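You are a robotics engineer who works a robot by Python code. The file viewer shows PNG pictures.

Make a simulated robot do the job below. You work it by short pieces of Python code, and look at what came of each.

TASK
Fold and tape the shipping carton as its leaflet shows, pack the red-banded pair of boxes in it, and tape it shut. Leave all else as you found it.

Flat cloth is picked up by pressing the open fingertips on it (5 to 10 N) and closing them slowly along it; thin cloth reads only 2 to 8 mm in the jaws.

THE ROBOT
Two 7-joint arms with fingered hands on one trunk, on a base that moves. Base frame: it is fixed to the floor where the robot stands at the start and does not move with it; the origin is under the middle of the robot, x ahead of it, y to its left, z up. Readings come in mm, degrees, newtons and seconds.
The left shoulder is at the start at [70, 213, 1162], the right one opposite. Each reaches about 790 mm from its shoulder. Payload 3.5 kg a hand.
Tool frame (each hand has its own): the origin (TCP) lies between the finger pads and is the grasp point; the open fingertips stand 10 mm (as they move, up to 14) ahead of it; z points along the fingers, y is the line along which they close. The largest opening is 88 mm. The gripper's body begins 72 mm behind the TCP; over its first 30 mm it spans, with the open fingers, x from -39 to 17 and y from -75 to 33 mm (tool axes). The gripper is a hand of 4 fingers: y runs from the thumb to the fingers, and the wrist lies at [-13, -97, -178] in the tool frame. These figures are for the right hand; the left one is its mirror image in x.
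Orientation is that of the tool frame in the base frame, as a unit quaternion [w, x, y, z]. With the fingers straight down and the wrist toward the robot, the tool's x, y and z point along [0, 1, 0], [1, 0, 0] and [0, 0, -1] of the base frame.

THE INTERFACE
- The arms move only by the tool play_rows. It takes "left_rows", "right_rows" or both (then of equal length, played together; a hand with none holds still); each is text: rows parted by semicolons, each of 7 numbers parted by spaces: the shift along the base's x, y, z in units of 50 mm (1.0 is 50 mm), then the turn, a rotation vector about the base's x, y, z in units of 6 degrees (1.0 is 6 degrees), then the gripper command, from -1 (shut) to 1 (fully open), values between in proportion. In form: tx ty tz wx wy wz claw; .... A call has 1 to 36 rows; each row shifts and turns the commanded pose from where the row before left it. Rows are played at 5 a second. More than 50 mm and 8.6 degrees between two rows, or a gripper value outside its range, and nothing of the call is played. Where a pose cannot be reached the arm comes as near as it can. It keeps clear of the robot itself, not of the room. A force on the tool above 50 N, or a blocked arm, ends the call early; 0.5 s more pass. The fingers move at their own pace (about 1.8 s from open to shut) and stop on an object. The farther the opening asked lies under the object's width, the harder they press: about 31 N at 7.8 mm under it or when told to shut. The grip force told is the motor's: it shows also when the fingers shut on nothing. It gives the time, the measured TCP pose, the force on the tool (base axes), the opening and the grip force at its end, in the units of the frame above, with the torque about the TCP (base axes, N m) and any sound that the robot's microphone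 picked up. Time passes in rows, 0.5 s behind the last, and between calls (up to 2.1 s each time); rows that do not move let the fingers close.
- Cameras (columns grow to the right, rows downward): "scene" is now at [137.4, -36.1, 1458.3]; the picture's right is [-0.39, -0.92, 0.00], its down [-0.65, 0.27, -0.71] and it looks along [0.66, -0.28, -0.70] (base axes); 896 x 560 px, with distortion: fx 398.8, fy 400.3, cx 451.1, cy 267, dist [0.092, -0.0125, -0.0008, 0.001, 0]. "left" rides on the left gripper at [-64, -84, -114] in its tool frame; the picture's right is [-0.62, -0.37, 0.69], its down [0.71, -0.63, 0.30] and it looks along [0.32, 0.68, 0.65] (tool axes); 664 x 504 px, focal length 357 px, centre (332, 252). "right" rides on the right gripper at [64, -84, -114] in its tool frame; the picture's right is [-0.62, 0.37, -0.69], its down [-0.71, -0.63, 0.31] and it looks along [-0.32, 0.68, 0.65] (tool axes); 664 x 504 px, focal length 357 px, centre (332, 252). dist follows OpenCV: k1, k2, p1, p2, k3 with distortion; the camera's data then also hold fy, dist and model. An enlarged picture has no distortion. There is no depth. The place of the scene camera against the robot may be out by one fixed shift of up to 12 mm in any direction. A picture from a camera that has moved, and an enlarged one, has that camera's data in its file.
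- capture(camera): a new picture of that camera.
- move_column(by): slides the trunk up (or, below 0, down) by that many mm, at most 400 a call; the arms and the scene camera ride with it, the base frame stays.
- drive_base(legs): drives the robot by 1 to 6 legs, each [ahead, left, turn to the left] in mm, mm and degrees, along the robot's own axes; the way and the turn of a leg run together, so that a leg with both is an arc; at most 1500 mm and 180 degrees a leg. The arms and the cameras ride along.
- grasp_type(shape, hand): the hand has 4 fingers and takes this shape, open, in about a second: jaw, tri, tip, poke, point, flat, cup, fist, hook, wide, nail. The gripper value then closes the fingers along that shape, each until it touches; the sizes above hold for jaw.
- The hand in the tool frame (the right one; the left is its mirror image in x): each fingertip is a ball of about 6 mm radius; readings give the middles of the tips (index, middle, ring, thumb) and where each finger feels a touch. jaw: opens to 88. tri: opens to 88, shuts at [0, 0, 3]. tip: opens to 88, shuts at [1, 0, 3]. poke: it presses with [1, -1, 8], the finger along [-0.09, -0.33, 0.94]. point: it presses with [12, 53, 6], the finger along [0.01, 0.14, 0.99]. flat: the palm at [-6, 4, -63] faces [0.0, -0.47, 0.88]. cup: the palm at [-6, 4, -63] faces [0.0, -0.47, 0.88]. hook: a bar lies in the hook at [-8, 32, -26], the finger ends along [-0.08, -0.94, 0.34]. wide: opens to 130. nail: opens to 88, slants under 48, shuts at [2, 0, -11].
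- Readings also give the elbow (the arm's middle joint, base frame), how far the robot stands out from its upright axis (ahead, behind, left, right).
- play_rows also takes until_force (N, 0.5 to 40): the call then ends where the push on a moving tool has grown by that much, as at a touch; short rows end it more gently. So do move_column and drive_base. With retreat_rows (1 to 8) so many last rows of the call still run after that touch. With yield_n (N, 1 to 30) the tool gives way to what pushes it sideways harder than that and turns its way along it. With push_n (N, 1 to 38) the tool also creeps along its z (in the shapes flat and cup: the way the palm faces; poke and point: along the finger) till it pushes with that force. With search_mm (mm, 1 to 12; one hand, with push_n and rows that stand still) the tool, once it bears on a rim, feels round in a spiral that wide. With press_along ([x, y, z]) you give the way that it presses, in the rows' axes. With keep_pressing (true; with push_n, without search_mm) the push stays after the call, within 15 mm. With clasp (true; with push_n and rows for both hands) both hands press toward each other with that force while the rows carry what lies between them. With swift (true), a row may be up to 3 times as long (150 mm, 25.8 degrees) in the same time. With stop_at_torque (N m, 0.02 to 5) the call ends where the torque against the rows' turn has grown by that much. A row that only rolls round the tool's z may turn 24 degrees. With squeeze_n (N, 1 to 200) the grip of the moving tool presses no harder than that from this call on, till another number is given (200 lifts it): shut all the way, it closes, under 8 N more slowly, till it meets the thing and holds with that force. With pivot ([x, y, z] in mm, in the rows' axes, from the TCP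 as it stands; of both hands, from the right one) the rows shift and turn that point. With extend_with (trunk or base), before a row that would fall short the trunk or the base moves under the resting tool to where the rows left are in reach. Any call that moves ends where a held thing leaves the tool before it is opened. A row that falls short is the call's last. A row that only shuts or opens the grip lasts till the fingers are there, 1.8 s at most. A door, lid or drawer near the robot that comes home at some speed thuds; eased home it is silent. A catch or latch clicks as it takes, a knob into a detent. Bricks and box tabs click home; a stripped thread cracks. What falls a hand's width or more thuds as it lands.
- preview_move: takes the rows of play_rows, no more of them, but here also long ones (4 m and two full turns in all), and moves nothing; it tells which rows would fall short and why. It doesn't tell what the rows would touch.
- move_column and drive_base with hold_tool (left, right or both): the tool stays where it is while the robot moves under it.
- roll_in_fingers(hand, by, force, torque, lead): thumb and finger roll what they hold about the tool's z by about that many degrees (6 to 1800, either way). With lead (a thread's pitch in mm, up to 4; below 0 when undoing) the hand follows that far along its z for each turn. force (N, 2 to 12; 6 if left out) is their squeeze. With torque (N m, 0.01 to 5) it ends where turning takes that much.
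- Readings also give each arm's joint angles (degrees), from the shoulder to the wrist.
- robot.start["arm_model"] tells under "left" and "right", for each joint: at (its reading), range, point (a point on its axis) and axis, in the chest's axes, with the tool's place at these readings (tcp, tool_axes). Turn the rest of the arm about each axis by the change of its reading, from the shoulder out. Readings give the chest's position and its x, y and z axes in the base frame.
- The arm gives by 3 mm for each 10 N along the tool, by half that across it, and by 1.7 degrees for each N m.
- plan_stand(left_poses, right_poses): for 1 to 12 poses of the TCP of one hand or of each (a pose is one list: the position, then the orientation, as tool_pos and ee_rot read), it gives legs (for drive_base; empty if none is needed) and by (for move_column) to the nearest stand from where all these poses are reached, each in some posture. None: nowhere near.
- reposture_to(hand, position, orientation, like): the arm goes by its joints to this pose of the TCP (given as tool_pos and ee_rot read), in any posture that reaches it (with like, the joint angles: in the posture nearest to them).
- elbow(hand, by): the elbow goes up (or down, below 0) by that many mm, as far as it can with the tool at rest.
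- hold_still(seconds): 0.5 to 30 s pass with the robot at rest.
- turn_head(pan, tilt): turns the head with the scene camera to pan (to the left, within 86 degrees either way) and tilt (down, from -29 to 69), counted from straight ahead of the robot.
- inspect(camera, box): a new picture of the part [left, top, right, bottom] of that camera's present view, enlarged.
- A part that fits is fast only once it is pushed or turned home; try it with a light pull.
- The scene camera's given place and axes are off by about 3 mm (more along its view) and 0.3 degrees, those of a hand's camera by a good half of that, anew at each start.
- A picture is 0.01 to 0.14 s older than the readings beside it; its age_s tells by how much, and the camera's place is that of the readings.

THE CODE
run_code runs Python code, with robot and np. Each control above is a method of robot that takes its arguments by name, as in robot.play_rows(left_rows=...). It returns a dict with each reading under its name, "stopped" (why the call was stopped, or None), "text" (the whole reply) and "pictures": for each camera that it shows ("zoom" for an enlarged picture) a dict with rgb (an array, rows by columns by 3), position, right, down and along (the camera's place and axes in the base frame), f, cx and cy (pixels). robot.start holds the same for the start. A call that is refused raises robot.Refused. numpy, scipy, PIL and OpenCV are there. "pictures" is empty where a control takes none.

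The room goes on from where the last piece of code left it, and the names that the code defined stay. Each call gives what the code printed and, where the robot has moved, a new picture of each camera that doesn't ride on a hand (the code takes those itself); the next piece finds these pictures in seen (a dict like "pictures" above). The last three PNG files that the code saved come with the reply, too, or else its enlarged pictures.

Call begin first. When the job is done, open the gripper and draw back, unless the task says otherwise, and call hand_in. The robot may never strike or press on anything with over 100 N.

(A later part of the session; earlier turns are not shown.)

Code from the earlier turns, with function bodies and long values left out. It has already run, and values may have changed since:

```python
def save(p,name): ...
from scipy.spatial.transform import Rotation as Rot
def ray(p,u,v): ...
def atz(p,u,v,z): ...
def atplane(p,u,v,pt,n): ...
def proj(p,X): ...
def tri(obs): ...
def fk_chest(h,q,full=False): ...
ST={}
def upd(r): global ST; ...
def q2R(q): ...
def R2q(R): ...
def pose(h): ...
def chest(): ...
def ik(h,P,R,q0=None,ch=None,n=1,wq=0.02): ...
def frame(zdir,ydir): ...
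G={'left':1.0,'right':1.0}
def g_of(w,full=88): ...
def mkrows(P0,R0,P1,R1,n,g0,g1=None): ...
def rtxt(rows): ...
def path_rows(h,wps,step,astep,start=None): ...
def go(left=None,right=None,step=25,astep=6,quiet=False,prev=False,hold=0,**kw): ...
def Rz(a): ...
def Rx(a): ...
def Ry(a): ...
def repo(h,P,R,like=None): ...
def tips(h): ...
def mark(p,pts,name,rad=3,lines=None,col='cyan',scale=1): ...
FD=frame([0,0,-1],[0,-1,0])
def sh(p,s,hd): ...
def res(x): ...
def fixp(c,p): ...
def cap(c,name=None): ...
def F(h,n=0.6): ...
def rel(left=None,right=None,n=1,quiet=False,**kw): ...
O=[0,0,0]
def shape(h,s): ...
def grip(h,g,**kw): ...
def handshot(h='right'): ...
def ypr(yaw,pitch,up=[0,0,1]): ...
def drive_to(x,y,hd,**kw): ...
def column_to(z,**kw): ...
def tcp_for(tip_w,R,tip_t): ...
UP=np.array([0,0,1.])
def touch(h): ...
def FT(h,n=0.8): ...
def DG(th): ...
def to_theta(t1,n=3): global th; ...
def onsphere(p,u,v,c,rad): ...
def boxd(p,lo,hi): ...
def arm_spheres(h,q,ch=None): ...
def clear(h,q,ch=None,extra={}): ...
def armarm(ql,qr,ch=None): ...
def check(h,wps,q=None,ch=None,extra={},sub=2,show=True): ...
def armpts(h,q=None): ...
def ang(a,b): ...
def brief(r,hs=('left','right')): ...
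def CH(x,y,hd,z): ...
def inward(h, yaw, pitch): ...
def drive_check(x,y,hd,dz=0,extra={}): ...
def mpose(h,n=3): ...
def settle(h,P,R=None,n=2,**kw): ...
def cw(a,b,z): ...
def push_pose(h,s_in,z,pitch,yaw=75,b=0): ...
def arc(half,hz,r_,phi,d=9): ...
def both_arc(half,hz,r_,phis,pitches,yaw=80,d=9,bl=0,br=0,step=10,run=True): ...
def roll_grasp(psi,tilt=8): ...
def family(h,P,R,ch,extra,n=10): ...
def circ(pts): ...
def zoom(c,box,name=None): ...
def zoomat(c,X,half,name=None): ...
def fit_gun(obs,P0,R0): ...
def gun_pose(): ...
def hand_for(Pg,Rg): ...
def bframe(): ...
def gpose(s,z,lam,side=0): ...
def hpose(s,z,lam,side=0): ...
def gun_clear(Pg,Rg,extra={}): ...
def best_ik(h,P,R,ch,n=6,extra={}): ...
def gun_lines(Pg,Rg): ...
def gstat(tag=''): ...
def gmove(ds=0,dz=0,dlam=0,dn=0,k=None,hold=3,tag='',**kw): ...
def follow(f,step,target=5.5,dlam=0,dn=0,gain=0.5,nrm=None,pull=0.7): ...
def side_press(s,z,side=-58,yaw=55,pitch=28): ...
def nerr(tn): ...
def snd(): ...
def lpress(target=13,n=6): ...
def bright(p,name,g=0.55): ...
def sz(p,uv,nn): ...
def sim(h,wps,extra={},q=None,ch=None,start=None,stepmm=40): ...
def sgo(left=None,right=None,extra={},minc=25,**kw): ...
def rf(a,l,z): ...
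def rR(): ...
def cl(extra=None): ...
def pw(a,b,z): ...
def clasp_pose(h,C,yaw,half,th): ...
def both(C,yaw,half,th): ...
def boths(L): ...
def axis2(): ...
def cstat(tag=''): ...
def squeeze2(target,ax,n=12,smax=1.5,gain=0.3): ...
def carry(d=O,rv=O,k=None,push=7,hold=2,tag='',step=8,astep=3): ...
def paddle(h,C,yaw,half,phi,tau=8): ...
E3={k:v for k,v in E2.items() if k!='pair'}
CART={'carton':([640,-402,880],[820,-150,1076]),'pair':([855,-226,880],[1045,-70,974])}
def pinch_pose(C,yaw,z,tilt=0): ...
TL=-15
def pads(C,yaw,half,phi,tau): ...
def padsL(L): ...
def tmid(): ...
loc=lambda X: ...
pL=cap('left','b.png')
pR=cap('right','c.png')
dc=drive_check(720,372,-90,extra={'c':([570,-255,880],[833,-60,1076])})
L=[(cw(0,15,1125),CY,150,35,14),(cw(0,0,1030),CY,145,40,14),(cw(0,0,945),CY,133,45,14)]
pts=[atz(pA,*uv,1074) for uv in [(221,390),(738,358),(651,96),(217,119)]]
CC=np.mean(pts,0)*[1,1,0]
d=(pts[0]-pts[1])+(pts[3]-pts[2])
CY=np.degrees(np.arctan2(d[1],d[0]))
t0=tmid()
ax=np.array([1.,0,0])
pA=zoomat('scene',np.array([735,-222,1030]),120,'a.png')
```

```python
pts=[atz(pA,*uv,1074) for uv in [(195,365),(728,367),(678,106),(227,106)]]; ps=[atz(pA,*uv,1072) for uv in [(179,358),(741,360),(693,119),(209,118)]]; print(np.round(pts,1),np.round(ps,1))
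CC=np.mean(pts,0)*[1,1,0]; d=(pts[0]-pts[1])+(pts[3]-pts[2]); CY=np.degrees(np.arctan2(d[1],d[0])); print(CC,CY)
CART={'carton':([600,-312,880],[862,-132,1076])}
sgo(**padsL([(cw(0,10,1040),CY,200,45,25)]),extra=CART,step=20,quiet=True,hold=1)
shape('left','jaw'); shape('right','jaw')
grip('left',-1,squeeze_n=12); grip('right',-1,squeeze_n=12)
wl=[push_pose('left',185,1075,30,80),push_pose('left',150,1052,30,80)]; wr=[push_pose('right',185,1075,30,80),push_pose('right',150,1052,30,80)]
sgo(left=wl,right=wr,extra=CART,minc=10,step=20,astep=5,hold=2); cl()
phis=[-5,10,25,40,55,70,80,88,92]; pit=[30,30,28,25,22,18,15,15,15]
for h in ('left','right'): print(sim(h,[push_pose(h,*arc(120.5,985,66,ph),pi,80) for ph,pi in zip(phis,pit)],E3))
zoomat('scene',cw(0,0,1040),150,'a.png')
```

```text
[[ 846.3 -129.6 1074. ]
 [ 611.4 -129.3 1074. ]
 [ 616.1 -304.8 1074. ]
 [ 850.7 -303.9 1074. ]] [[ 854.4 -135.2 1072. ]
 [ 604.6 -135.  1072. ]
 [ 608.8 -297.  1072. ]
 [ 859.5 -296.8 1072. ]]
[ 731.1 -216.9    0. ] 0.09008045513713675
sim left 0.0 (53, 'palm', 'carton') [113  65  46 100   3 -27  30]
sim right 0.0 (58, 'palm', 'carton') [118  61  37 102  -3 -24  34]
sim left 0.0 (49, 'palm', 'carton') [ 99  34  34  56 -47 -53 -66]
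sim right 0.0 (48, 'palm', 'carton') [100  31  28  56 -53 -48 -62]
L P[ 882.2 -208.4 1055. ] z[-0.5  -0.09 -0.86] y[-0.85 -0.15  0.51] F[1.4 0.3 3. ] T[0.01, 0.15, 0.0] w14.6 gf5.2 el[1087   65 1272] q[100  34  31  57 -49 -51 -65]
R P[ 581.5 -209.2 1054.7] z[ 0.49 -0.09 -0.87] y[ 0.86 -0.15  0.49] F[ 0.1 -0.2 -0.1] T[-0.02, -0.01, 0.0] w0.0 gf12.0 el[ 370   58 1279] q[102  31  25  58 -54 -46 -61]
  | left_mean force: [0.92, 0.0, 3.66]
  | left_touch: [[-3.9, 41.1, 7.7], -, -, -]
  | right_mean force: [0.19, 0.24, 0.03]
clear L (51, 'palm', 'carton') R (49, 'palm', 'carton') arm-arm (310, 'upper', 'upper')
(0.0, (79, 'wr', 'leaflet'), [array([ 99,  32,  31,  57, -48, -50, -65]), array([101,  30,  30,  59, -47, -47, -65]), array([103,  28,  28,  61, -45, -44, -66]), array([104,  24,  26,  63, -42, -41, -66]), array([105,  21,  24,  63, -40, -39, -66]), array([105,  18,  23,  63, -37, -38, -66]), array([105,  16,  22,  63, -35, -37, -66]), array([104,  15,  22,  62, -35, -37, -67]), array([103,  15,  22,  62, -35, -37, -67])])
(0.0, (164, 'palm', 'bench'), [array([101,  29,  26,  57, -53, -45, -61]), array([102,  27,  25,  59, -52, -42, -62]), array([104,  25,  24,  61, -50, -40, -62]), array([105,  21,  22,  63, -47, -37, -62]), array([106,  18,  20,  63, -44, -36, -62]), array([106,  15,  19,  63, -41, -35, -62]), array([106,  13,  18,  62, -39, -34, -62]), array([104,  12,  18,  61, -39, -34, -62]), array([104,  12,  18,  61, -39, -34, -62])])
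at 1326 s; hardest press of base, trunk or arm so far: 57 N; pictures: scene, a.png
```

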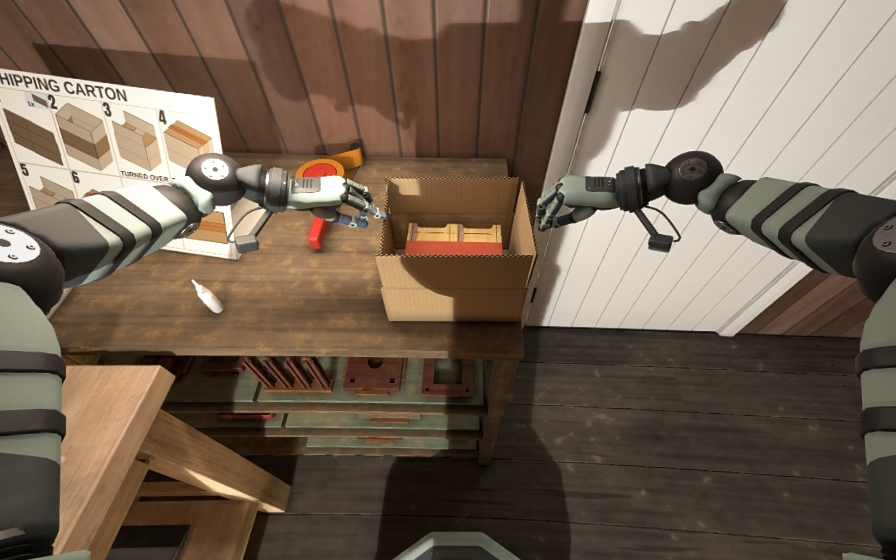

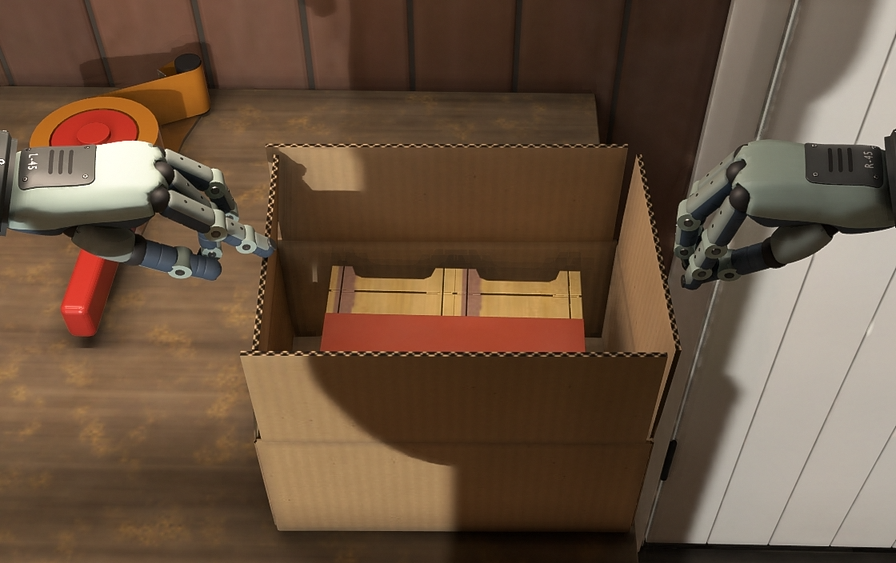

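```python
rel(left=[([15,0,20],O,None,3),([30,0,5],O,None,3),(O,O,None,2)])
print(ST['left_fingertips'])
grip('left',0.3); grip('left',-1,squeeze_n=12); upd(robot.hold_still(seconds=1.5)); print(ST['left_fingertips'],ST['right_fingertips'],ST['left_width'],ST['left_grasp_force'])
```

```text
L P[ 926.4 -209.1 1079.7] z[-0.49 -0.09 -0.87] y[-0.85 -0.15  0.5 ] F[-0.1 -0.6 -0.5] T[0.02, -0.02, -0.01] w3.8 gf0.1 el[1106   77 1271] q[100  38  36  52 -50 -60 -62]
  | left_mean force: [0.45, 0.14, 0.03]
[[-4.9, 24.5, 3.4], [9.0, 0.9, 3.2], [24.1, 2.3, 0.4], [-0.2, 0.3, 2.6]]
[[-4.0, 0.3, 2.1], [9.5, 0.6, 3.1], [23.1, 1.2, -0.5], [2.6, -4.5, 2.3]] [[5.9, 2.2, 3.0], [-9.7, 3.1, 3.1], [-22.8, 2.6, -0.1], [-1.1, -0.6, 0.8]] 0.0 12.0
at 1337 s; hardest press of base, trunk or arm so far: 57 N; pictures: scene
```

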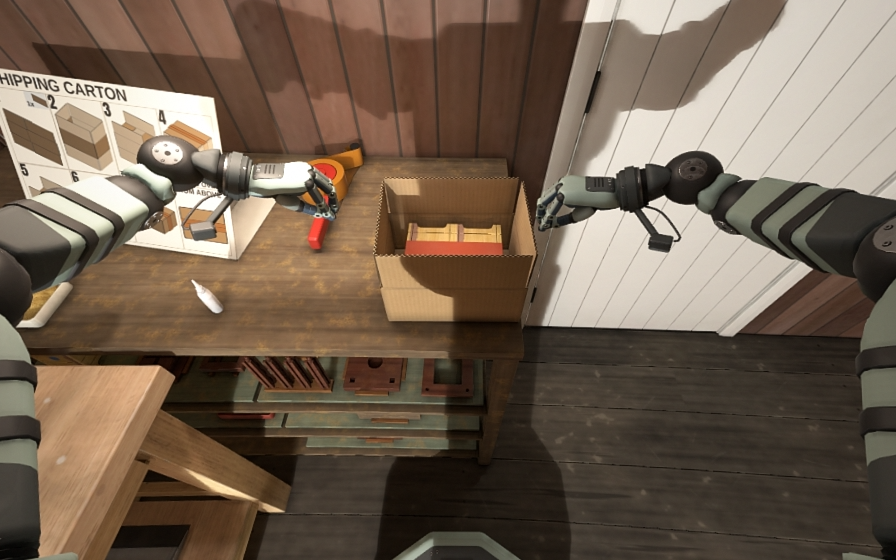

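```python
sgo(left=push_pose('left',150,1052,30,80),right=push_pose('right',150,1052,30,80),extra=CART,minc=10,step=15,hold=1,quiet=True)
both_arc(120.5,985,66,[-5,10,25,40,55,70,80],[30,30,28,25,22,18,15])
cl(E3); zoomat('scene',cw(0,0,1020),140,'a.png'); cap('left','b.png')
```

```text
sim left 0.0 (49, 'palm', 'carton') [ 99  33  32  55 -49 -52 -65]
sim right 0.0 (48, 'palm', 'carton') [100  31  27  56 -54 -47 -61]
-5 L [0.8 0.1 0.1] R [-0.2 -0.1  0.5]
10 L [ 2.1 -0.2  0.3] R [-2.   0.7 -0.3]
25 L [ 4.  -0.2  0.2] R [-4.   0.1  0.2]
40 L [3.9 0.2 1.8] R [-3.7  0.1  1.3]
55 L [ 2.7 -0.6  2.4] R [-3.1  0.2  1.9]
70 L [2.3 0.4 2.7] R [-2.3  0.9  2.8]
80 L [1.5 0.6 2.6] R [-1.9  0.1  2.7]
clear L (147, 'fore', 'leaflet') R (178, 'palm', 'bench') arm-arm (94, 'palm', 'palm')
at 1351 s; hardest press of base, trunk or arm so far: 57 N; pictures: scene, a.png, b.png
```

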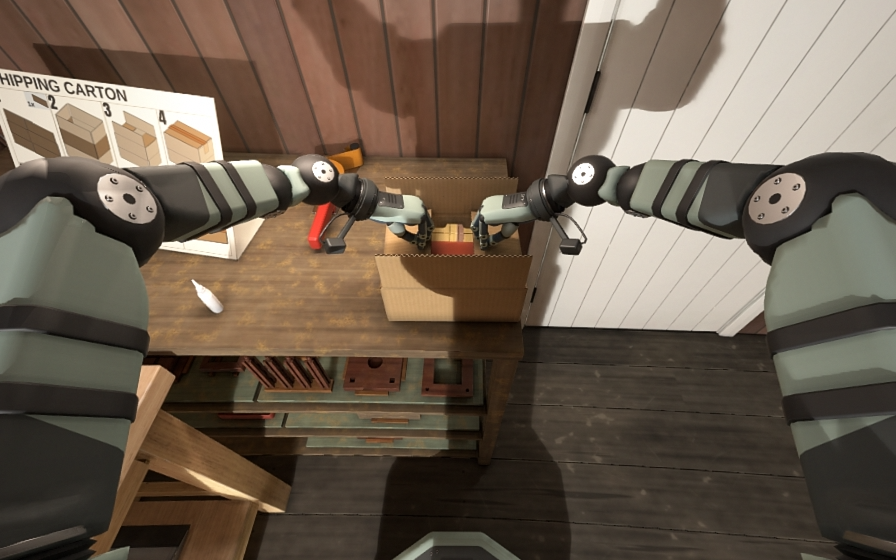

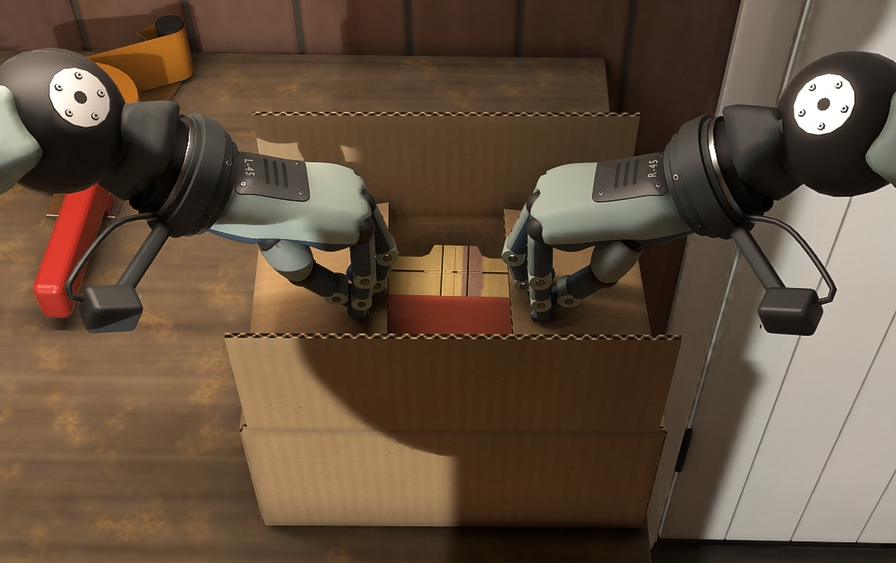

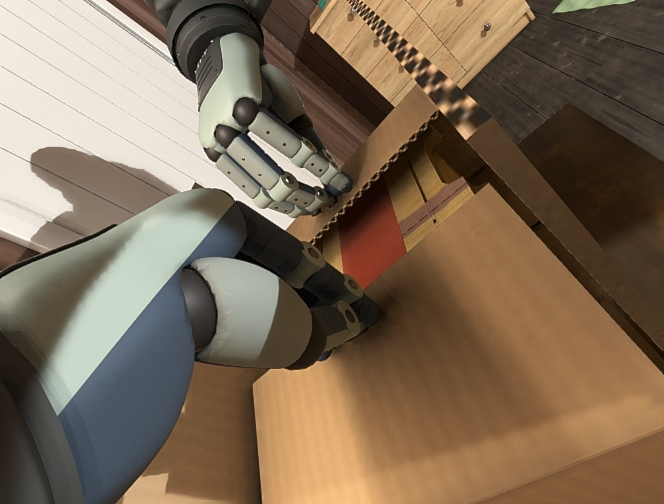

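```python
both_arc(120.5,985,66,[86,91,95],[15,15,15])
for i in range(4):
    fl,fr=np.array(ST['left_mean force']),np.array(ST['right_mean force'])
    if min(fl[2],fr[2])>5: break
    rel(left=[([0,0,-1.5 if fl[2]<5 else 0],O,None,1),(O,O,None,3)],right=[([0,0,-1.5 if fr[2]<5 else 0],O,None,1),(O,O,None,3)],quiet=True); cstat()
upd(robot.hold_still(seconds=25)); cstat()
both_arc(120.5,985,66,[75,55],[15,20])
sgo(left=[push_pose('left',85,1100,25,80),push_pose('left',190,1130,28,60)],right=[push_pose('right',85,1100,25,80),push_pose('right',190,1130,28,60)],step=20,hold=2,quiet=True)
pA=zoomat('scene',cw(0,0,1030),120,'a.png')
```

```text
86 L [0.8 0.2 2.2] R [-1.2 -0.3  2.4]
91 L [ 0.7 -1.2  2.7] R [-1.   0.4  3. ]
95 L [-0.1  0.6  1.7] R [-0.3 -1.6  2.4]
 mid [ 730.  -208.9  988.4] gap 107.9 L [ 0.3 -0.8  2.3] R [-0.6  0.1  3. ] T [] []  
 mid [ 730.  -208.9  988.3] gap 108.0 L [-0.4 -0.1  3.7] R [-0.6  0.3  4.1] T [] []  
 mid [ 729.8 -209.   988.1] gap 107.5 L [ 0.2 -0.1  6.6] R [-1.8  0.6  5.4] T [] []  
 mid [ 729.9 -209.   988.1] gap 107.4 L [0.2 0.3 6.5] R [-1.7  0.5  5.7] T [] []  
75 L [-0.   0.1  0.6] R [ 0.1 -0.1  0.3]
55 L [-0.5  0.3  0.2] R [ 0.2 -0.5  0. ]
sim left 0.0 (122, 'wr', 'leaflet') [128  38  12  82 -38 -30 -63]
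sim right 0.0 (170, 'wr', 'shelf') [129  34   8  84 -42 -26 -60]
at 1392 s; hardest press of base, trunk or arm so far: 57 N; pictures: scene, a.png
```

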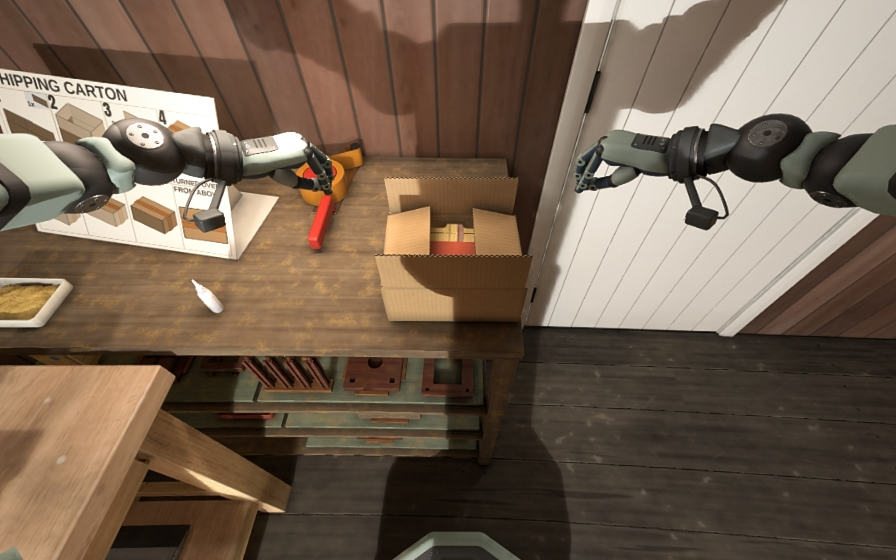

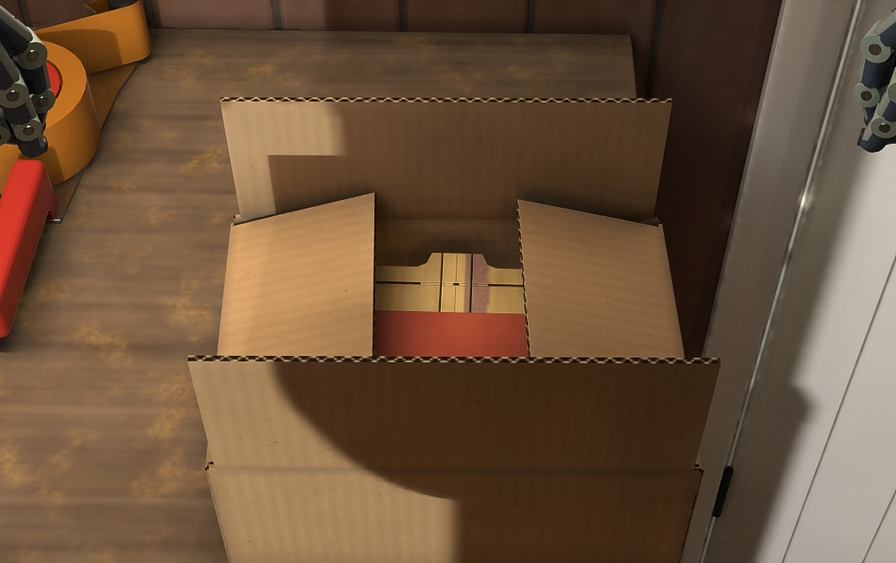

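```python
pts=[atz(pA,*uv,1074) for uv in [(188,358),(719,361),(671,100),(220,99)]]; print(np.round(pts,1))
CC=np.mean(pts,0)*[1,1,0]; d=(pts[0]-pts[1])+(pts[3]-pts[2]); CY=np.degrees(np.arctan2(d[1],d[0])); print(CC,CY)
def pinch_pose(C,yaw,z,tilt=0,half=87):
    R=Rz(yaw)@frame([0,0,-1],[-1,0,0])@Rot.from_euler('x',tilt,degrees=True).as_matrix()
    return (np.array([C[0],C[1],z])+Rz(yaw)@np.array([half,0,0])-R@np.array([5,0,0]),R)
G['left']=0.0
pre=[(np.array([850,-150,1140]),pinch_pose(CC,50,0,TL)[1]),pinch_pose(CC,90+CY,1115,TL)]
path=[pinch_pose(CC,90+CY,1050,TL)]+[pinch_pose((731,-220),y,1050,TL) for y in (60,30,4)]
print(sim('left',pre+path,{}))
sgo(left=pre,extra=CART,step=20,astep=5,hold=2); cl(); print(tips('left'))
cap('right','a.png')
```

```text
[[ 846.4 -130.1 1074. ]
 [ 612.5 -129.3 1074. ]
 [ 616.3 -304.5 1074. ]
 [ 850.8 -304.4 1074. ]]
[ 731.5 -217.1    0. ] -0.07677514442791578
(0.0, (112, 'fore', 'leaflet'), [array([150,  22,   9, 114, -15,  -1, -46]), array([152, -18,  35, 114,  32,  12,  31]), array([140, -21,  33, 113,  37,  21,  34]), array([138,  -4,  10, 116, -15,  27, -23]), array([127,   9,   1,  94, -41,  -6, -53]), array([106,  16,  15,  52, -53, -47, -54])])
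sim left 0.0 (90, 'palm', 'carton') [152 -18  35 114  32  12  31]
L P[ 725.1 -131.7 1114.1] z[ 0.   -0.25 -0.97] y[-0.   -0.97  0.25] F[ 0.1  0.3 -0.5] T[0.02, 0.0, -0.01] w42.9 gf0.1 el[ 852  146 1484] q[147 -13  40 114  39  14  28]
  | left_mean force: [0.05, 0.01, 0.09]
clear L (91, 'palm', 'carton') R (135, 'palm', 'carton') arm-arm (161, 'cam', 'cam')
[[ 719.9 -159.5 1118.7]
 [ 733.5 -159.2 1119. ]
 [ 748.  -159.8 1121.4]
 [ 725.  -104.1 1104. ]]
at 1399 s; hardest press of base, trunk or arm so far: 57 N; pictures: scene, a.png
```

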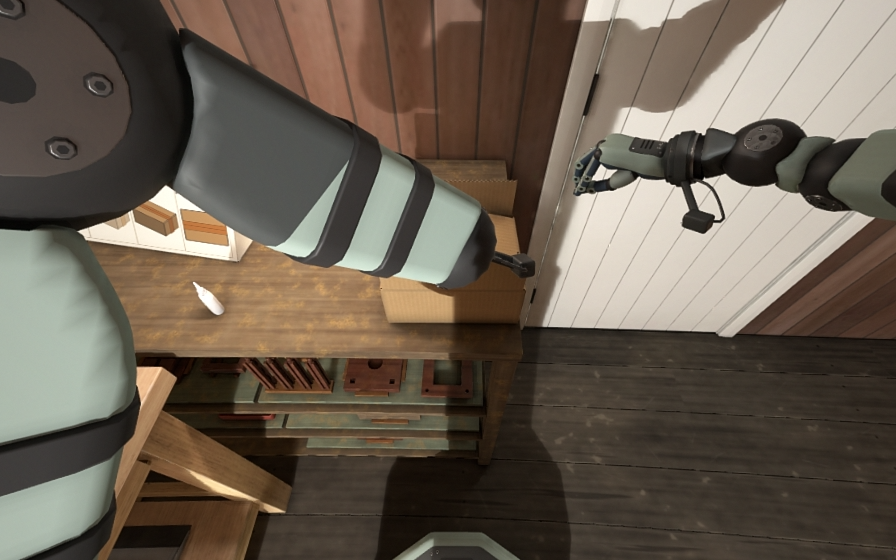

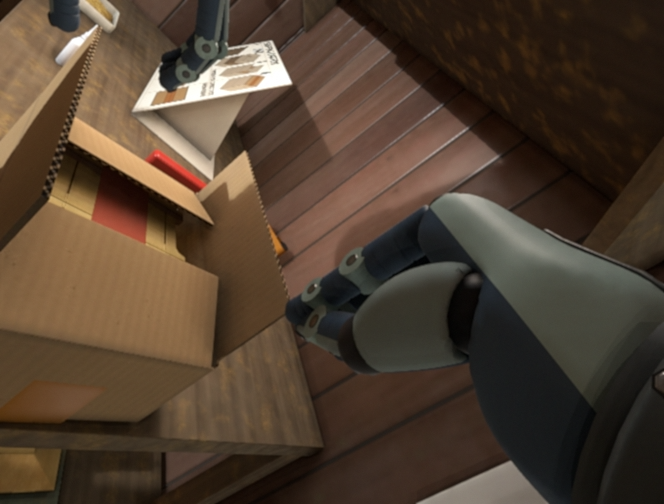

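```python
sgo(left=path[0],step=12,hold=1,quiet=True)
grip('left',-1,squeeze_n=28); upd(robot.hold_still(seconds=1.0)); print(FT('left'),ST['left_width'],ST['left_grasp_force'],ST.get('left_touch'))
for yw in (78,66,54,42):
    r=sgo(left=pinch_pose((731.5,-218),yw,1050.5,TL),step=6,astep=2.5,hold=2,quiet=True); print(np.array(r['left_mean force']),r['left_wrist_torque'],r['left_width'])
    if np.linalg.norm(r['left_mean force'])>7: break
cl({}); cap('right','a.png')
```

```text
sim left 0.0 (220, 'palm', 'bench') [137 -18  36 112  40  23  32]
(array([ 0.8,  0.6, -0. ]), [0.09, 0.02, -0.11]) 0.0 27.7 [[-5.7, 0.1, 2.8], [8.2, -0.4, 1.0], [21.9, 0.3, -0.1], [0.2, -4.1, 3.3]]
sim left 0.0 (219, 'fore', 'shelf') [134  -3  35 117  31  32   7]
[-0.1  0.3  0.2] [0.1, 0.01, -0.01] 0.0
sim left 0.0 (203, 'fore', 'shelf') [133   8  29 118  10  31 -21]
[0.6 0.1 0.2] [0.15, -0.06, 0.05] 0.0
sim left 0.0 (192, 'fore', 'shelf') [131  16  23 115  -6  21 -43]
[ 0.6 -0.5 -3.6] [0.13, -0.03, 0.15] 0.0
sim left 0.0 (180, 'fore', 'shelf') [129  20  19 107 -15   6 -57]
[ 0.  -0.4 -2.7] [0.09, -0.06, 0.1] 0.0
clear L (181, 'fore', 'shelf') R (184, 'palm', 'shelf') arm-arm (260, 'palm', 'palm')
at 1416 s; hardest press of base, trunk or arm so far: 57 N; pictures: scene, a.png
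```

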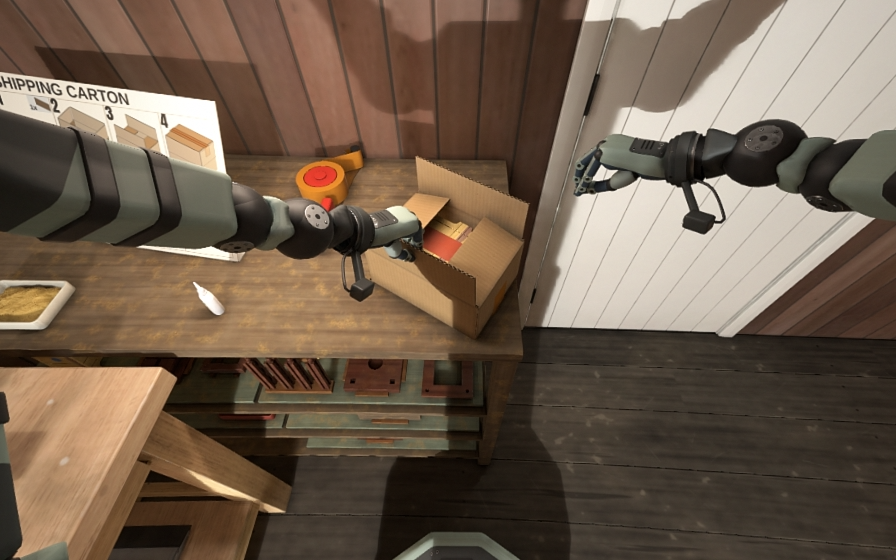

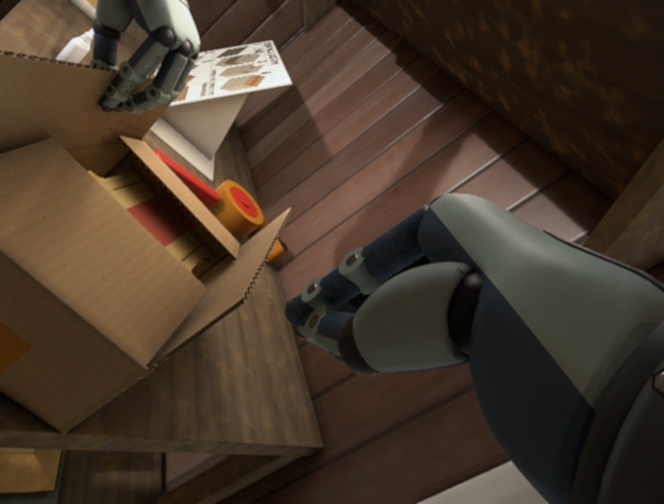

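```python
for yw in (30,18,8,0):
    r=sgo(left=pinch_pose((731.5,-220),yw,1049.5,TL),step=6,astep=2.5,hold=2,quiet=True); print(np.array(r['left_mean force']),r['left_wrist_torque'],r['left_width'])
    if np.linalg.norm(r['left_mean force'])>7: break
cl({}); pA=zoomat('scene',np.array([731,-220,1030]),120,'a.png')
```

```text
sim left 0.0 (164, 'fore', 'shelf') [125  22  17  96 -23 -10 -65]
[-0.1  0.1 -1.5] [0.06, -0.11, 0.12] 0.0
sim left 0.0 (150, 'fore', 'shelf') [118  22  19  82 -29 -28 -68]
[-0.2 -0.3 -1.3] [0.07, -0.03, 0.14] 0.0
sim left 0.0 (137, 'fore', 'leaflet') [111  21  23  67 -33 -43 -69]
[ 0.3 -0.7 -2.5] [0.04, -0.09, 0.1] 0.0
sim left 0.0 (119, 'fore', 'leaflet') [102  19  31  50 -34 -59 -71]
[-0.4 -0.2 -0.2] [0.03, -0.06, 0.14] 0.0
clear L (118, 'fore', 'leaflet') R (183, 'palm', 'shelf') arm-arm (281, 'palm', 'palm')
at 1426 s; hardest press of base, trunk or arm so far: 57 N; pictures: scene, a.png
```

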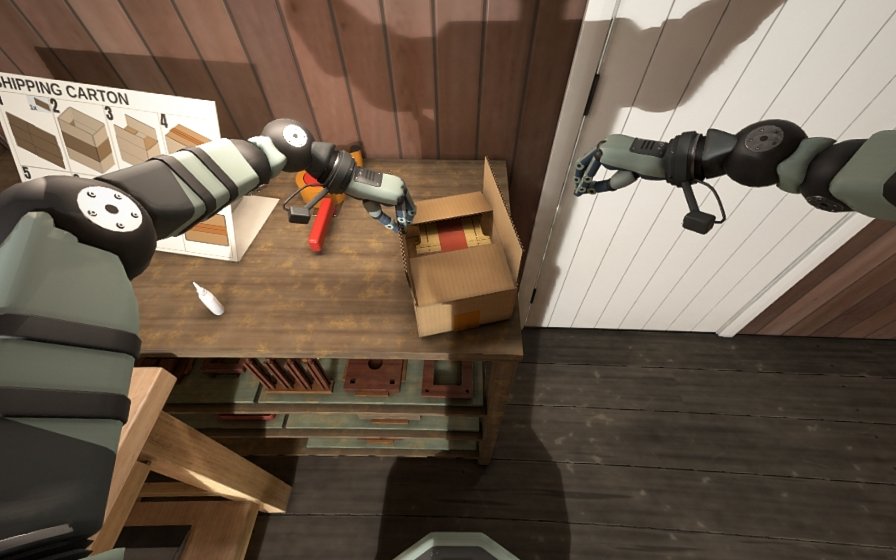

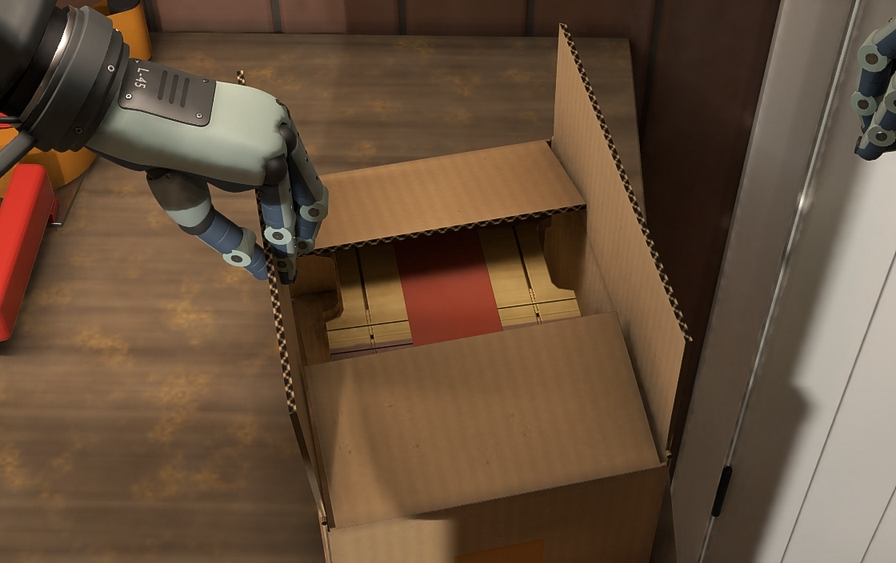

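```python
pts=[atz(pA,*uv,1074) for uv in [(292,412),(689,340),(562,24),(240,71)]]; print(np.round(pts,1))
KC=np.mean(pts,0); d=(pts[0]-pts[3])+(pts[1]-pts[2]); KY=np.degrees(np.arctan2(d[1],d[0]))-90; print(KC,KY)
hs=[atz(pA,*uv,987) for uv in [(326,526),(667,458),(552,141)]]; print(np.round(hs,1))
P,R=pose('left'); dyaw=3.9-KY; Ct=np.array([731,-221.6,0]); Kc=KC*[1,1,0]
Pn=Ct+Rz(dyaw)@(P-Kc); print(P,Pn)
r=sgo(left=(Pn,Rz(dyaw)@R),step=4,astep=1.5,hold=3,quiet=True); print(np.array(r['left_mean force']),r['left_wrist_torque'])
grip('left',0.0); rel(left=[([0,0,25],O,None,3),([0,0,40],O,None,3),([70,0,0],O,None,4),(O,O,None,1)],quiet=True); cl()
pA=zoomat('scene',np.array([731,-220,1030]),120,'a.png')
```

```text
[[ 798.4 -104.  1074. ]
 [ 622.5 -145.2 1074. ]
 [ 668.5 -373.6 1074. ]
 [ 843.1 -332.6 1074. ]]
[ 733.1 -238.8 1074. ] 11.22381699815881
[[ 789.7 -100.7  987. ]
 [ 621.5 -141.3  987. ]
 [ 668.6 -375.5  987. ]]
[ 818.4 -216.1 1049.8] [ 818.5 -209.9 1049.8]
sim left 0.0 (115, 'fore', 'leaflet') [ 97  18  36  41 -35 -70 -73]
[ 0.1 -1.3 -1.9] [0.01, -0.04, 0.18]
clear L (87, 'wr', 'light') R (134, 'palm', 'carton') arm-arm (310, 'upper', 'upper')
at 1436 s; hardest press of base, trunk or arm so far: 57 N; pictures: scene, a.png
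```

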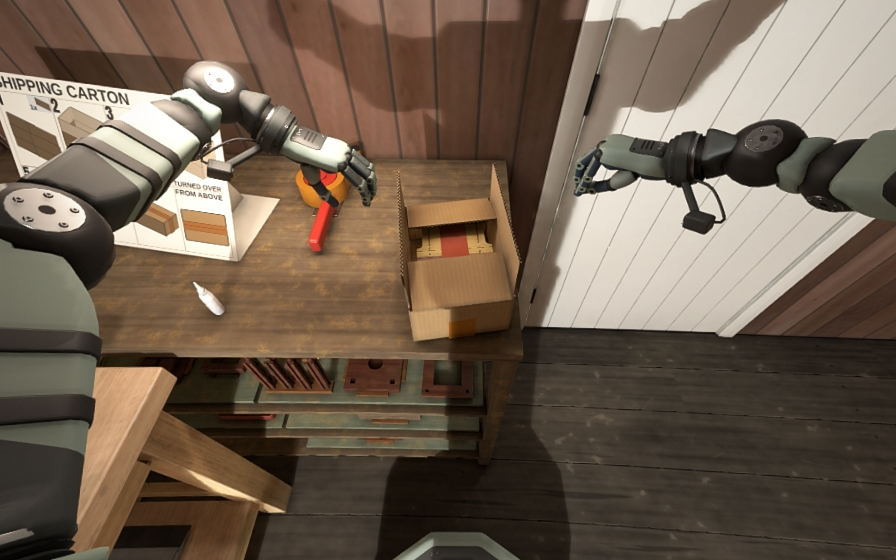

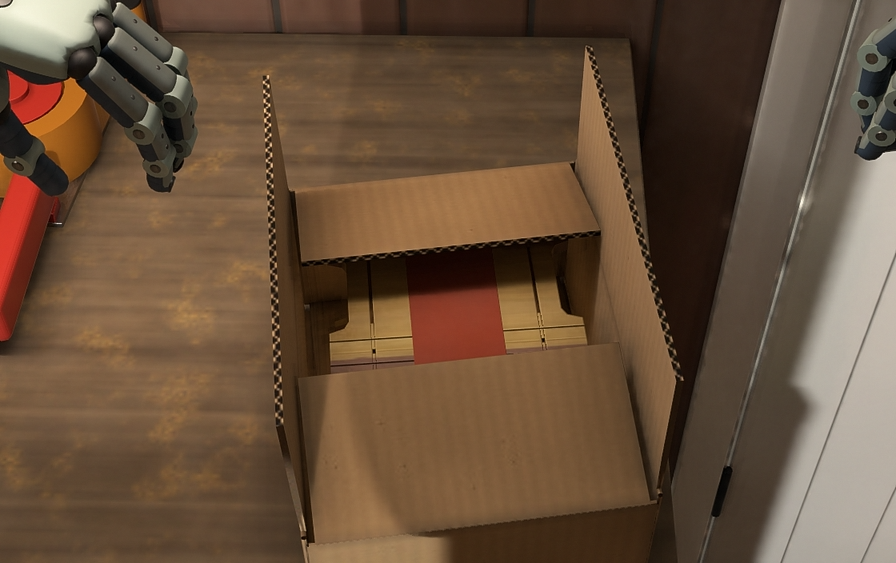

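```python
pts=[atz(pA,*uv,1074) for uv in [(279,424),(680,379),(589,47),(267,75)]]; print(np.round(pts,1))
hs=[atz(pA,*uv,988) for uv in [(304,540),(660,497),(573,162),(290,192)]]; print(np.round(hs,1))
CC=np.mean(hs,0)*[1,1,0]; d=(hs[0]-hs[3])+(hs[1]-hs[2]); CY=np.degrees(np.arctan2(d[1],d[0]))-90; d2=(hs[0]-hs[1])+(hs[3]-hs[2]); print(CC,CY,np.degrees(np.arctan2(d2[1],d2[0])))
CART={'carton':([630,-355,880],[832,-92,1076])}
grip('left',-1,squeeze_n=12); upd(robot.hold_still(seconds=2.5)); print(ST['left_fingertips'],ST['right_fingertips'])
phis=[-5,10,25,40,55,70,80,88]
for h in ('left','right'): print(sim(h,[push_pose(h,140,1090,40,75)]+[push_pose(h,*arc(86.5,988,58,ph),40,75) for ph in phis],E3))
```

```text
[[ 804.   -97.2 1074. ]
 [ 629.3 -122.5 1074. ]
 [ 655.3 -353.4 1074. ]
 [ 828.9 -329.1 1074. ]]
[[ 800.1  -91.9  988. ]
 [ 627.8 -117.1  988. ]
 [ 657.4 -355.7  988. ]
 [ 824.4 -329.5  988. ]]
[ 727.4 -223.6    0. ] 6.468556659980834 8.613464652441031
[[-5.4, 0.5, 2.5], [10.2, 1.0, 3.6], [22.9, 3.4, 0.0], [2.5, -3.5, 2.2]] [[5.3, -0.3, 2.7], [-8.8, 2.6, 2.9], [-22.8, 2.6, -0.1], [-2.4, -0.9, 1.7]]
(0.0, (85, 'wr', 'leaflet'), [array([107,  42,  32,  78, -42, -33, -73]), array([ 99,  36,  34,  75, -43, -28, -76]), array([ 99,  35,  35,  75, -42, -26, -76]), array([ 99,  33,  36,  75, -41, -24, -76]), array([ 97,  31,  36,  74, -41, -23, -76]), array([ 95,  29,  37,  73, -41, -22, -76]), array([ 93,  28,  38,  71, -41, -21, -76]), array([ 91,  27,  38,  70, -41, -21, -77]), array([ 90,  26,  38,  68, -42, -21, -77])])
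(0.0, (133, 'cam', 'bench'), [array([ 87,  31,  54,  41, -50, -62, -60]), array([ 83,  27,  51,  42, -50, -55, -64]), array([ 85,  26,  48,  45, -50, -52, -64]), array([ 86,  25,  46,  47, -50, -49, -65]), array([ 86,  24,  45,  48, -49, -47, -66]), array([ 85,  22,  45,  47, -49, -45, -66]), array([ 83,  21,  45,  46, -48, -45, -67]), array([ 81,  20,  46,  44, -48, -45, -68]), array([ 80,  19,  47,  42, -48, -46, -68])])
at 1443 s; hardest press of base, trunk or arm so far: 57 N; pictures: scene
```

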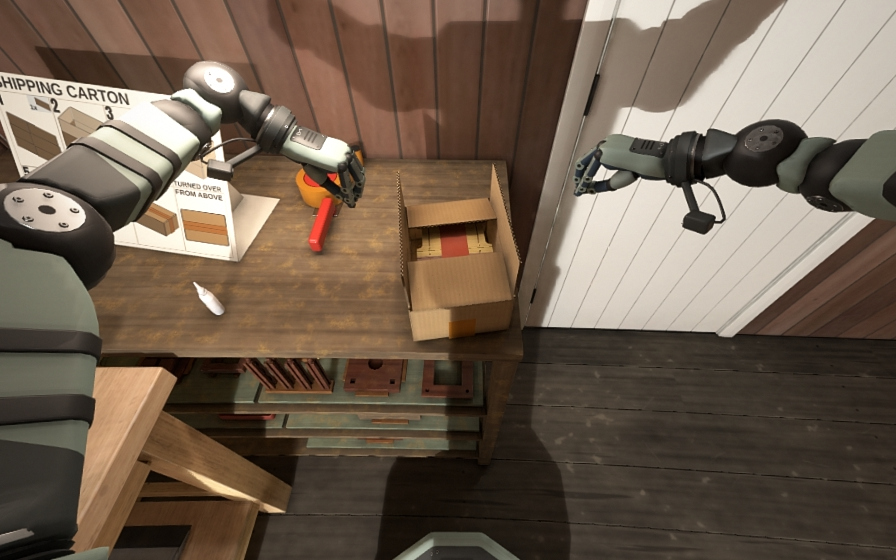

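```python
sgo(left=[push_pose('left',150,1095,40,75),push_pose('left',122,1047,40,75)],right=[push_pose('right',150,1095,40,75),push_pose('right',122,1047,40,75)],extra=CART,minc=10,step=15,astep=4,hold=2,quiet=True); cstat()
both_arc(86.5,988,58,[-12,0,12,25,40,55,70,80],[40]*8,yaw=75)
cl(E3); zoomat('scene',cw(0,0,1000),120,'a.png'); cap('left','b.png')
```

```text
sim left 0.0 (47, 'palm', 'carton') [ 99  39  34  74 -44 -31 -76]
sim right 0.0 (56, 'palm', 'carton') [ 81  28  55  39 -49 -61 -65]
 mid [ 726.5 -215.6 1047.6] gap 244.1 L [ 0.2 -0.1  0.1] R [0.  0.1 0. ] T [] []  
-12 L [ 0.1 -0.2 -0. ] R [ 0.4 -0.  -0.2]
0 L [ 3.3  0.6 -0.3] R [-2.4  0.1 -0.6]
12 L [13.2 -0.8  0.8] R [-11.9   0.5  -0.1]
25 L [39.5  2.7  9.7] R [-36.4  -5.5   4.5]
clear L (141, 'fore', 'glue') R (196, 'cam', 'bench') arm-arm (208, 'palm', 'palm')
at 1456 s; hardest press of base, trunk or arm so far: 57 N; pictures: scene, a.png, b.png
```

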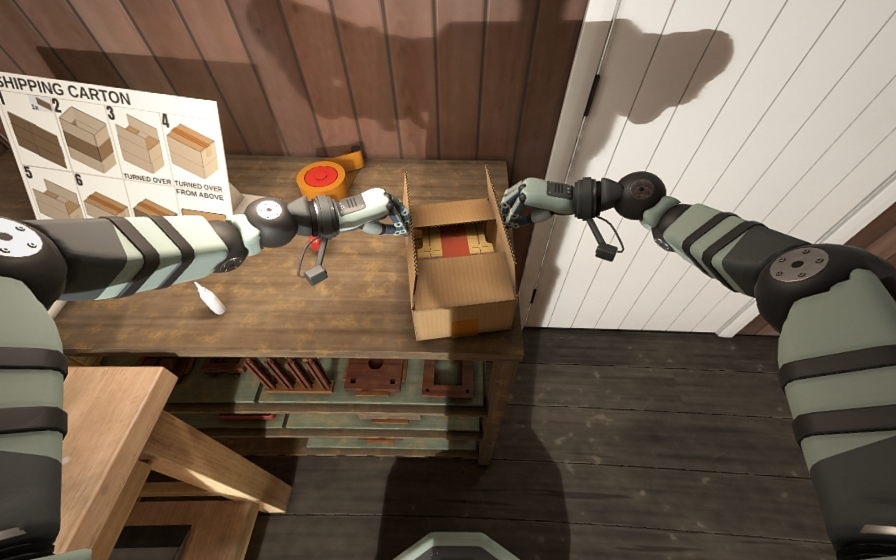

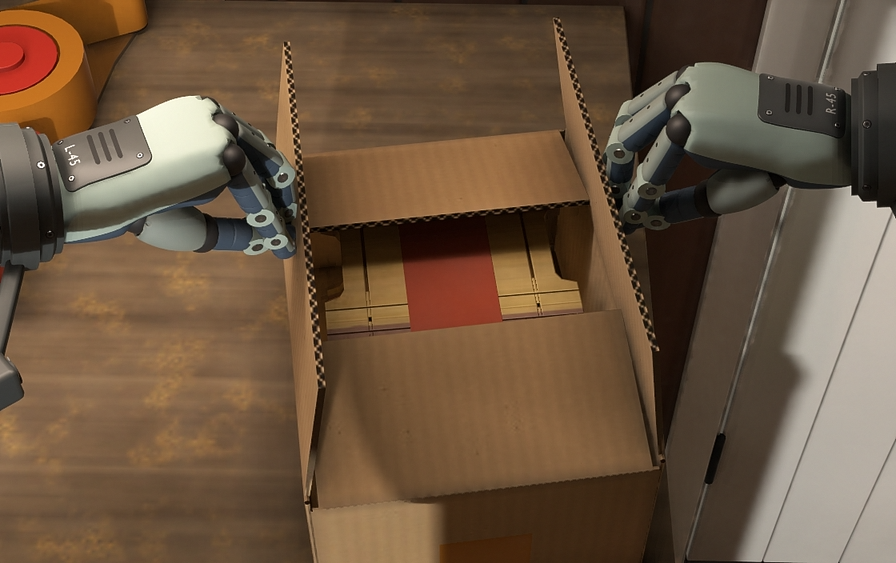

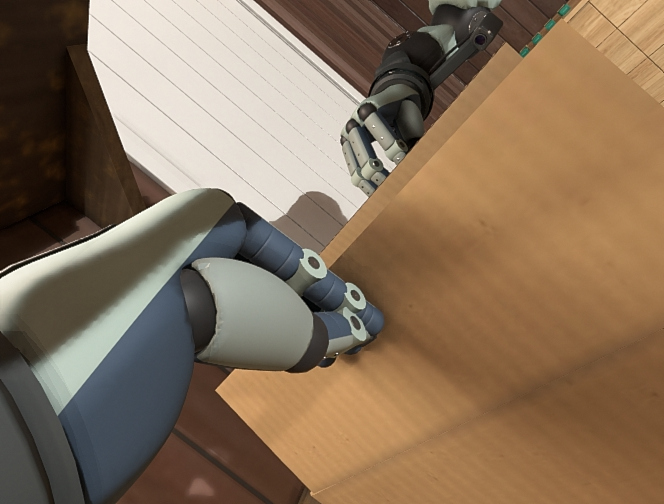

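```python
both_arc(86.5,988,58,[10,-5,-22],[40]*3,yaw=75)
pA=zoomat('scene',cw(0,0,1000),120,'a.png'); print(ST['hardest press of base, trunk or arm so far'])
```

```text
10 L [34.1 -2.5 11. ] R [-31.4  -6.    9. ]
57 N
at 1457 s; hardest press of base, trunk or arm so far: 57 N; pictures: scene, a.png
```

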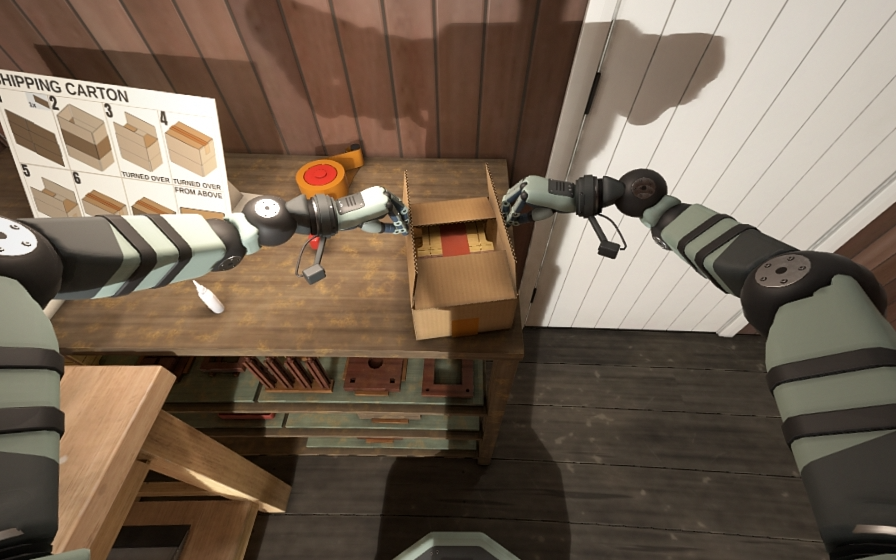

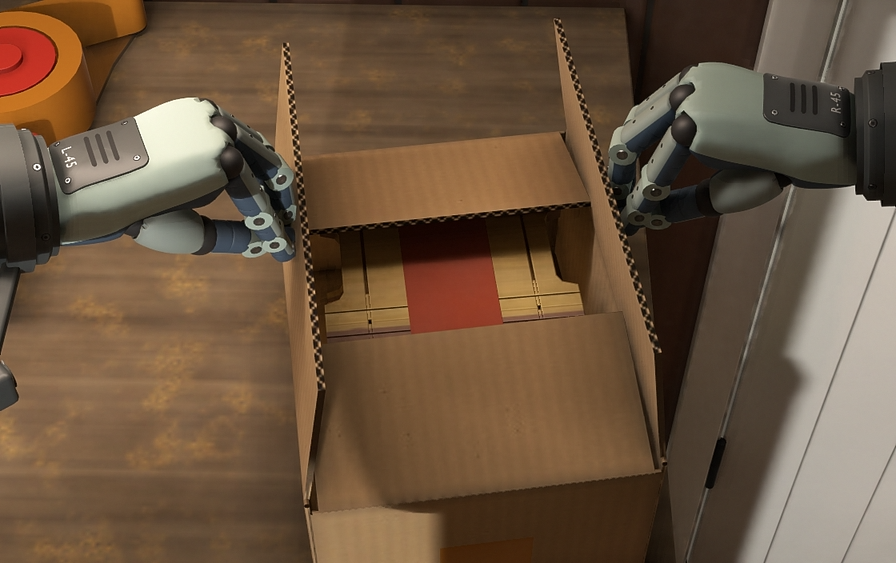

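```python
ax=Rz(CY)@[1,0,0]
rel(left=[(ax*20+UP*3,O,None,4),(ax*20,O,None,3),(O,O,None,3)],right=[(-ax*20+UP*3,O,None,4),(-ax*20,O,None,3),(O,O,None,3)],quiet=True); cstat()
pA=zoomat('scene',cw(0,0,1000),120,'a.png')
```

```text
mid [ 725.7 -212.8 1047.8] gap 214.4 L [ 0.3 -0.3  0.2] R [ 0.3 -0.   0. ] T [] []
at 1460 s; hardest press of base, trunk or arm so far: 57 N; pictures: scene, a.png
```

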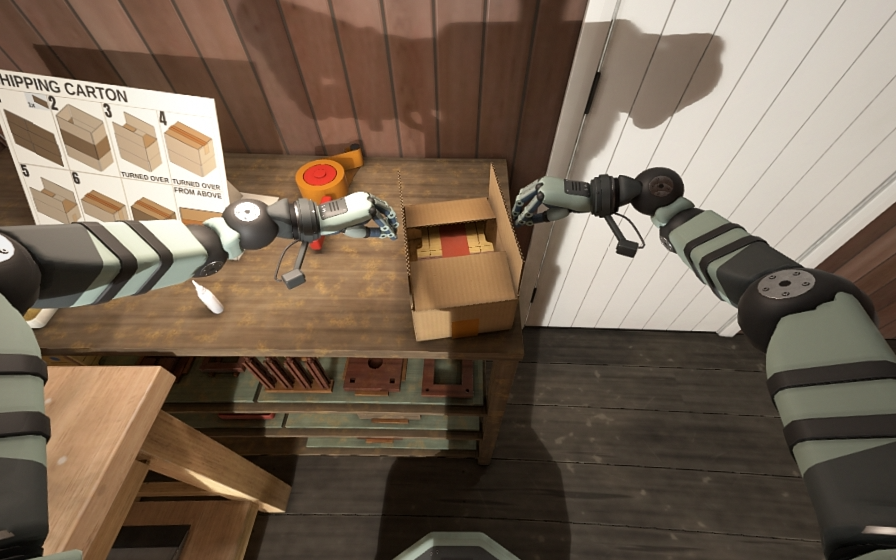

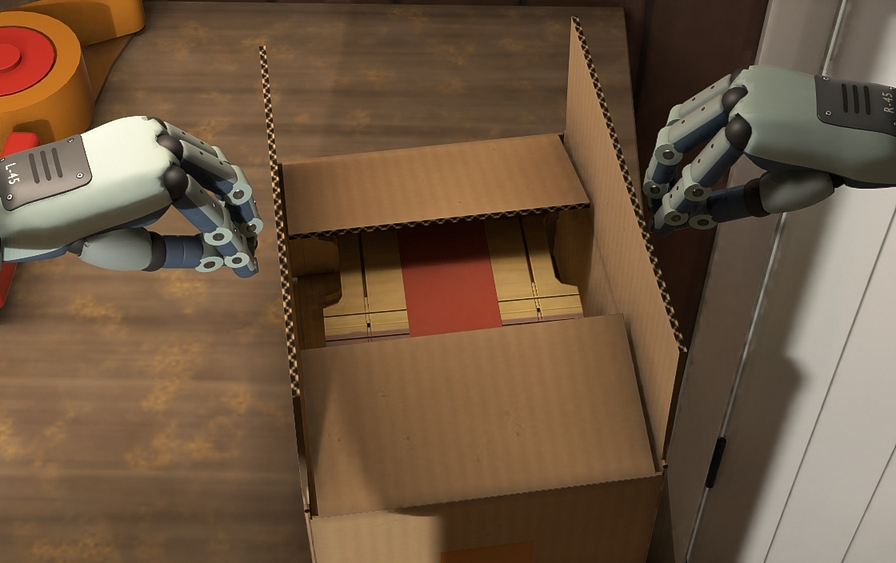

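```python
hs=[atz(pA,*uv,988) for uv in [(308,513),(665,469),(564,133),(281,165)]]
CC=np.mean(hs,0)*[1,1,0]; d=(hs[0]-hs[3])+(hs[1]-hs[2]); CY=np.degrees(np.arctan2(d[1],d[0]))-90; print(CC,CY)
Rh=Rz(CY-25)@FD
def hold_pose(z,a=22): return (cw(a,0,z),Rh)
P,R=pose('left')
pre=[(P+[25,0,85],R),(cw(70,10,1135),Rz(CY)@inward('left',45,15),1.0),hold_pose(1120)]
print(sim('left',pre+[hold_pose(1030),hold_pose(988)],{}))
sgo(left=pre,extra=CART,step=20,astep=5,hold=3); cl()
T=tips('left'); print([np.round(Rz(-CY)@(t-CC)) for t in T])
```

```text
[ 725.9 -220.7    0. ] 8.049338505719334
(0.0, (92, 'wr', 'light'), [array([115,  40,  28,  80, -44, -33, -68]), array([138,  18,  25, 102,  -1,   1, -40]), array([134,  -1,  32,  85,  22, -13, -13]), array([124,  -3,  29,  85,  19,  -2, -13]), array([118,  -4,  28,  83,  18,   2, -14])])
sim left 0.0 (57, 'palm', 'carton') [134  -1  32  85  22 -13 -13]
L P[ 748.4 -216.7 1118.9] z[ 0. -0. -1.] y[-0.29 -0.96 -0.  ] F[-0.5 -0.2  0.2] T[0.03, 0.01, -0.01] w81.6 gf0.0 el[ 916   92 1446] q[135  -1  31  86  21 -13 -12]
  | left_mean force: [-0.12, 0.09, -0.24]
clear L (94, 'wr', 'shelf') R (43, 'palm', 'carton') arm-arm (149, 'palm', 'palm')
[array([  -2.,  -41., 1116.]), array([  10.,  -48., 1115.]), array([  22.,  -55., 1119.]), array([  44.,   46., 1118.])]
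at 1468 s; hardest press of base, trunk or arm so far: 57 N; pictures: scene
```

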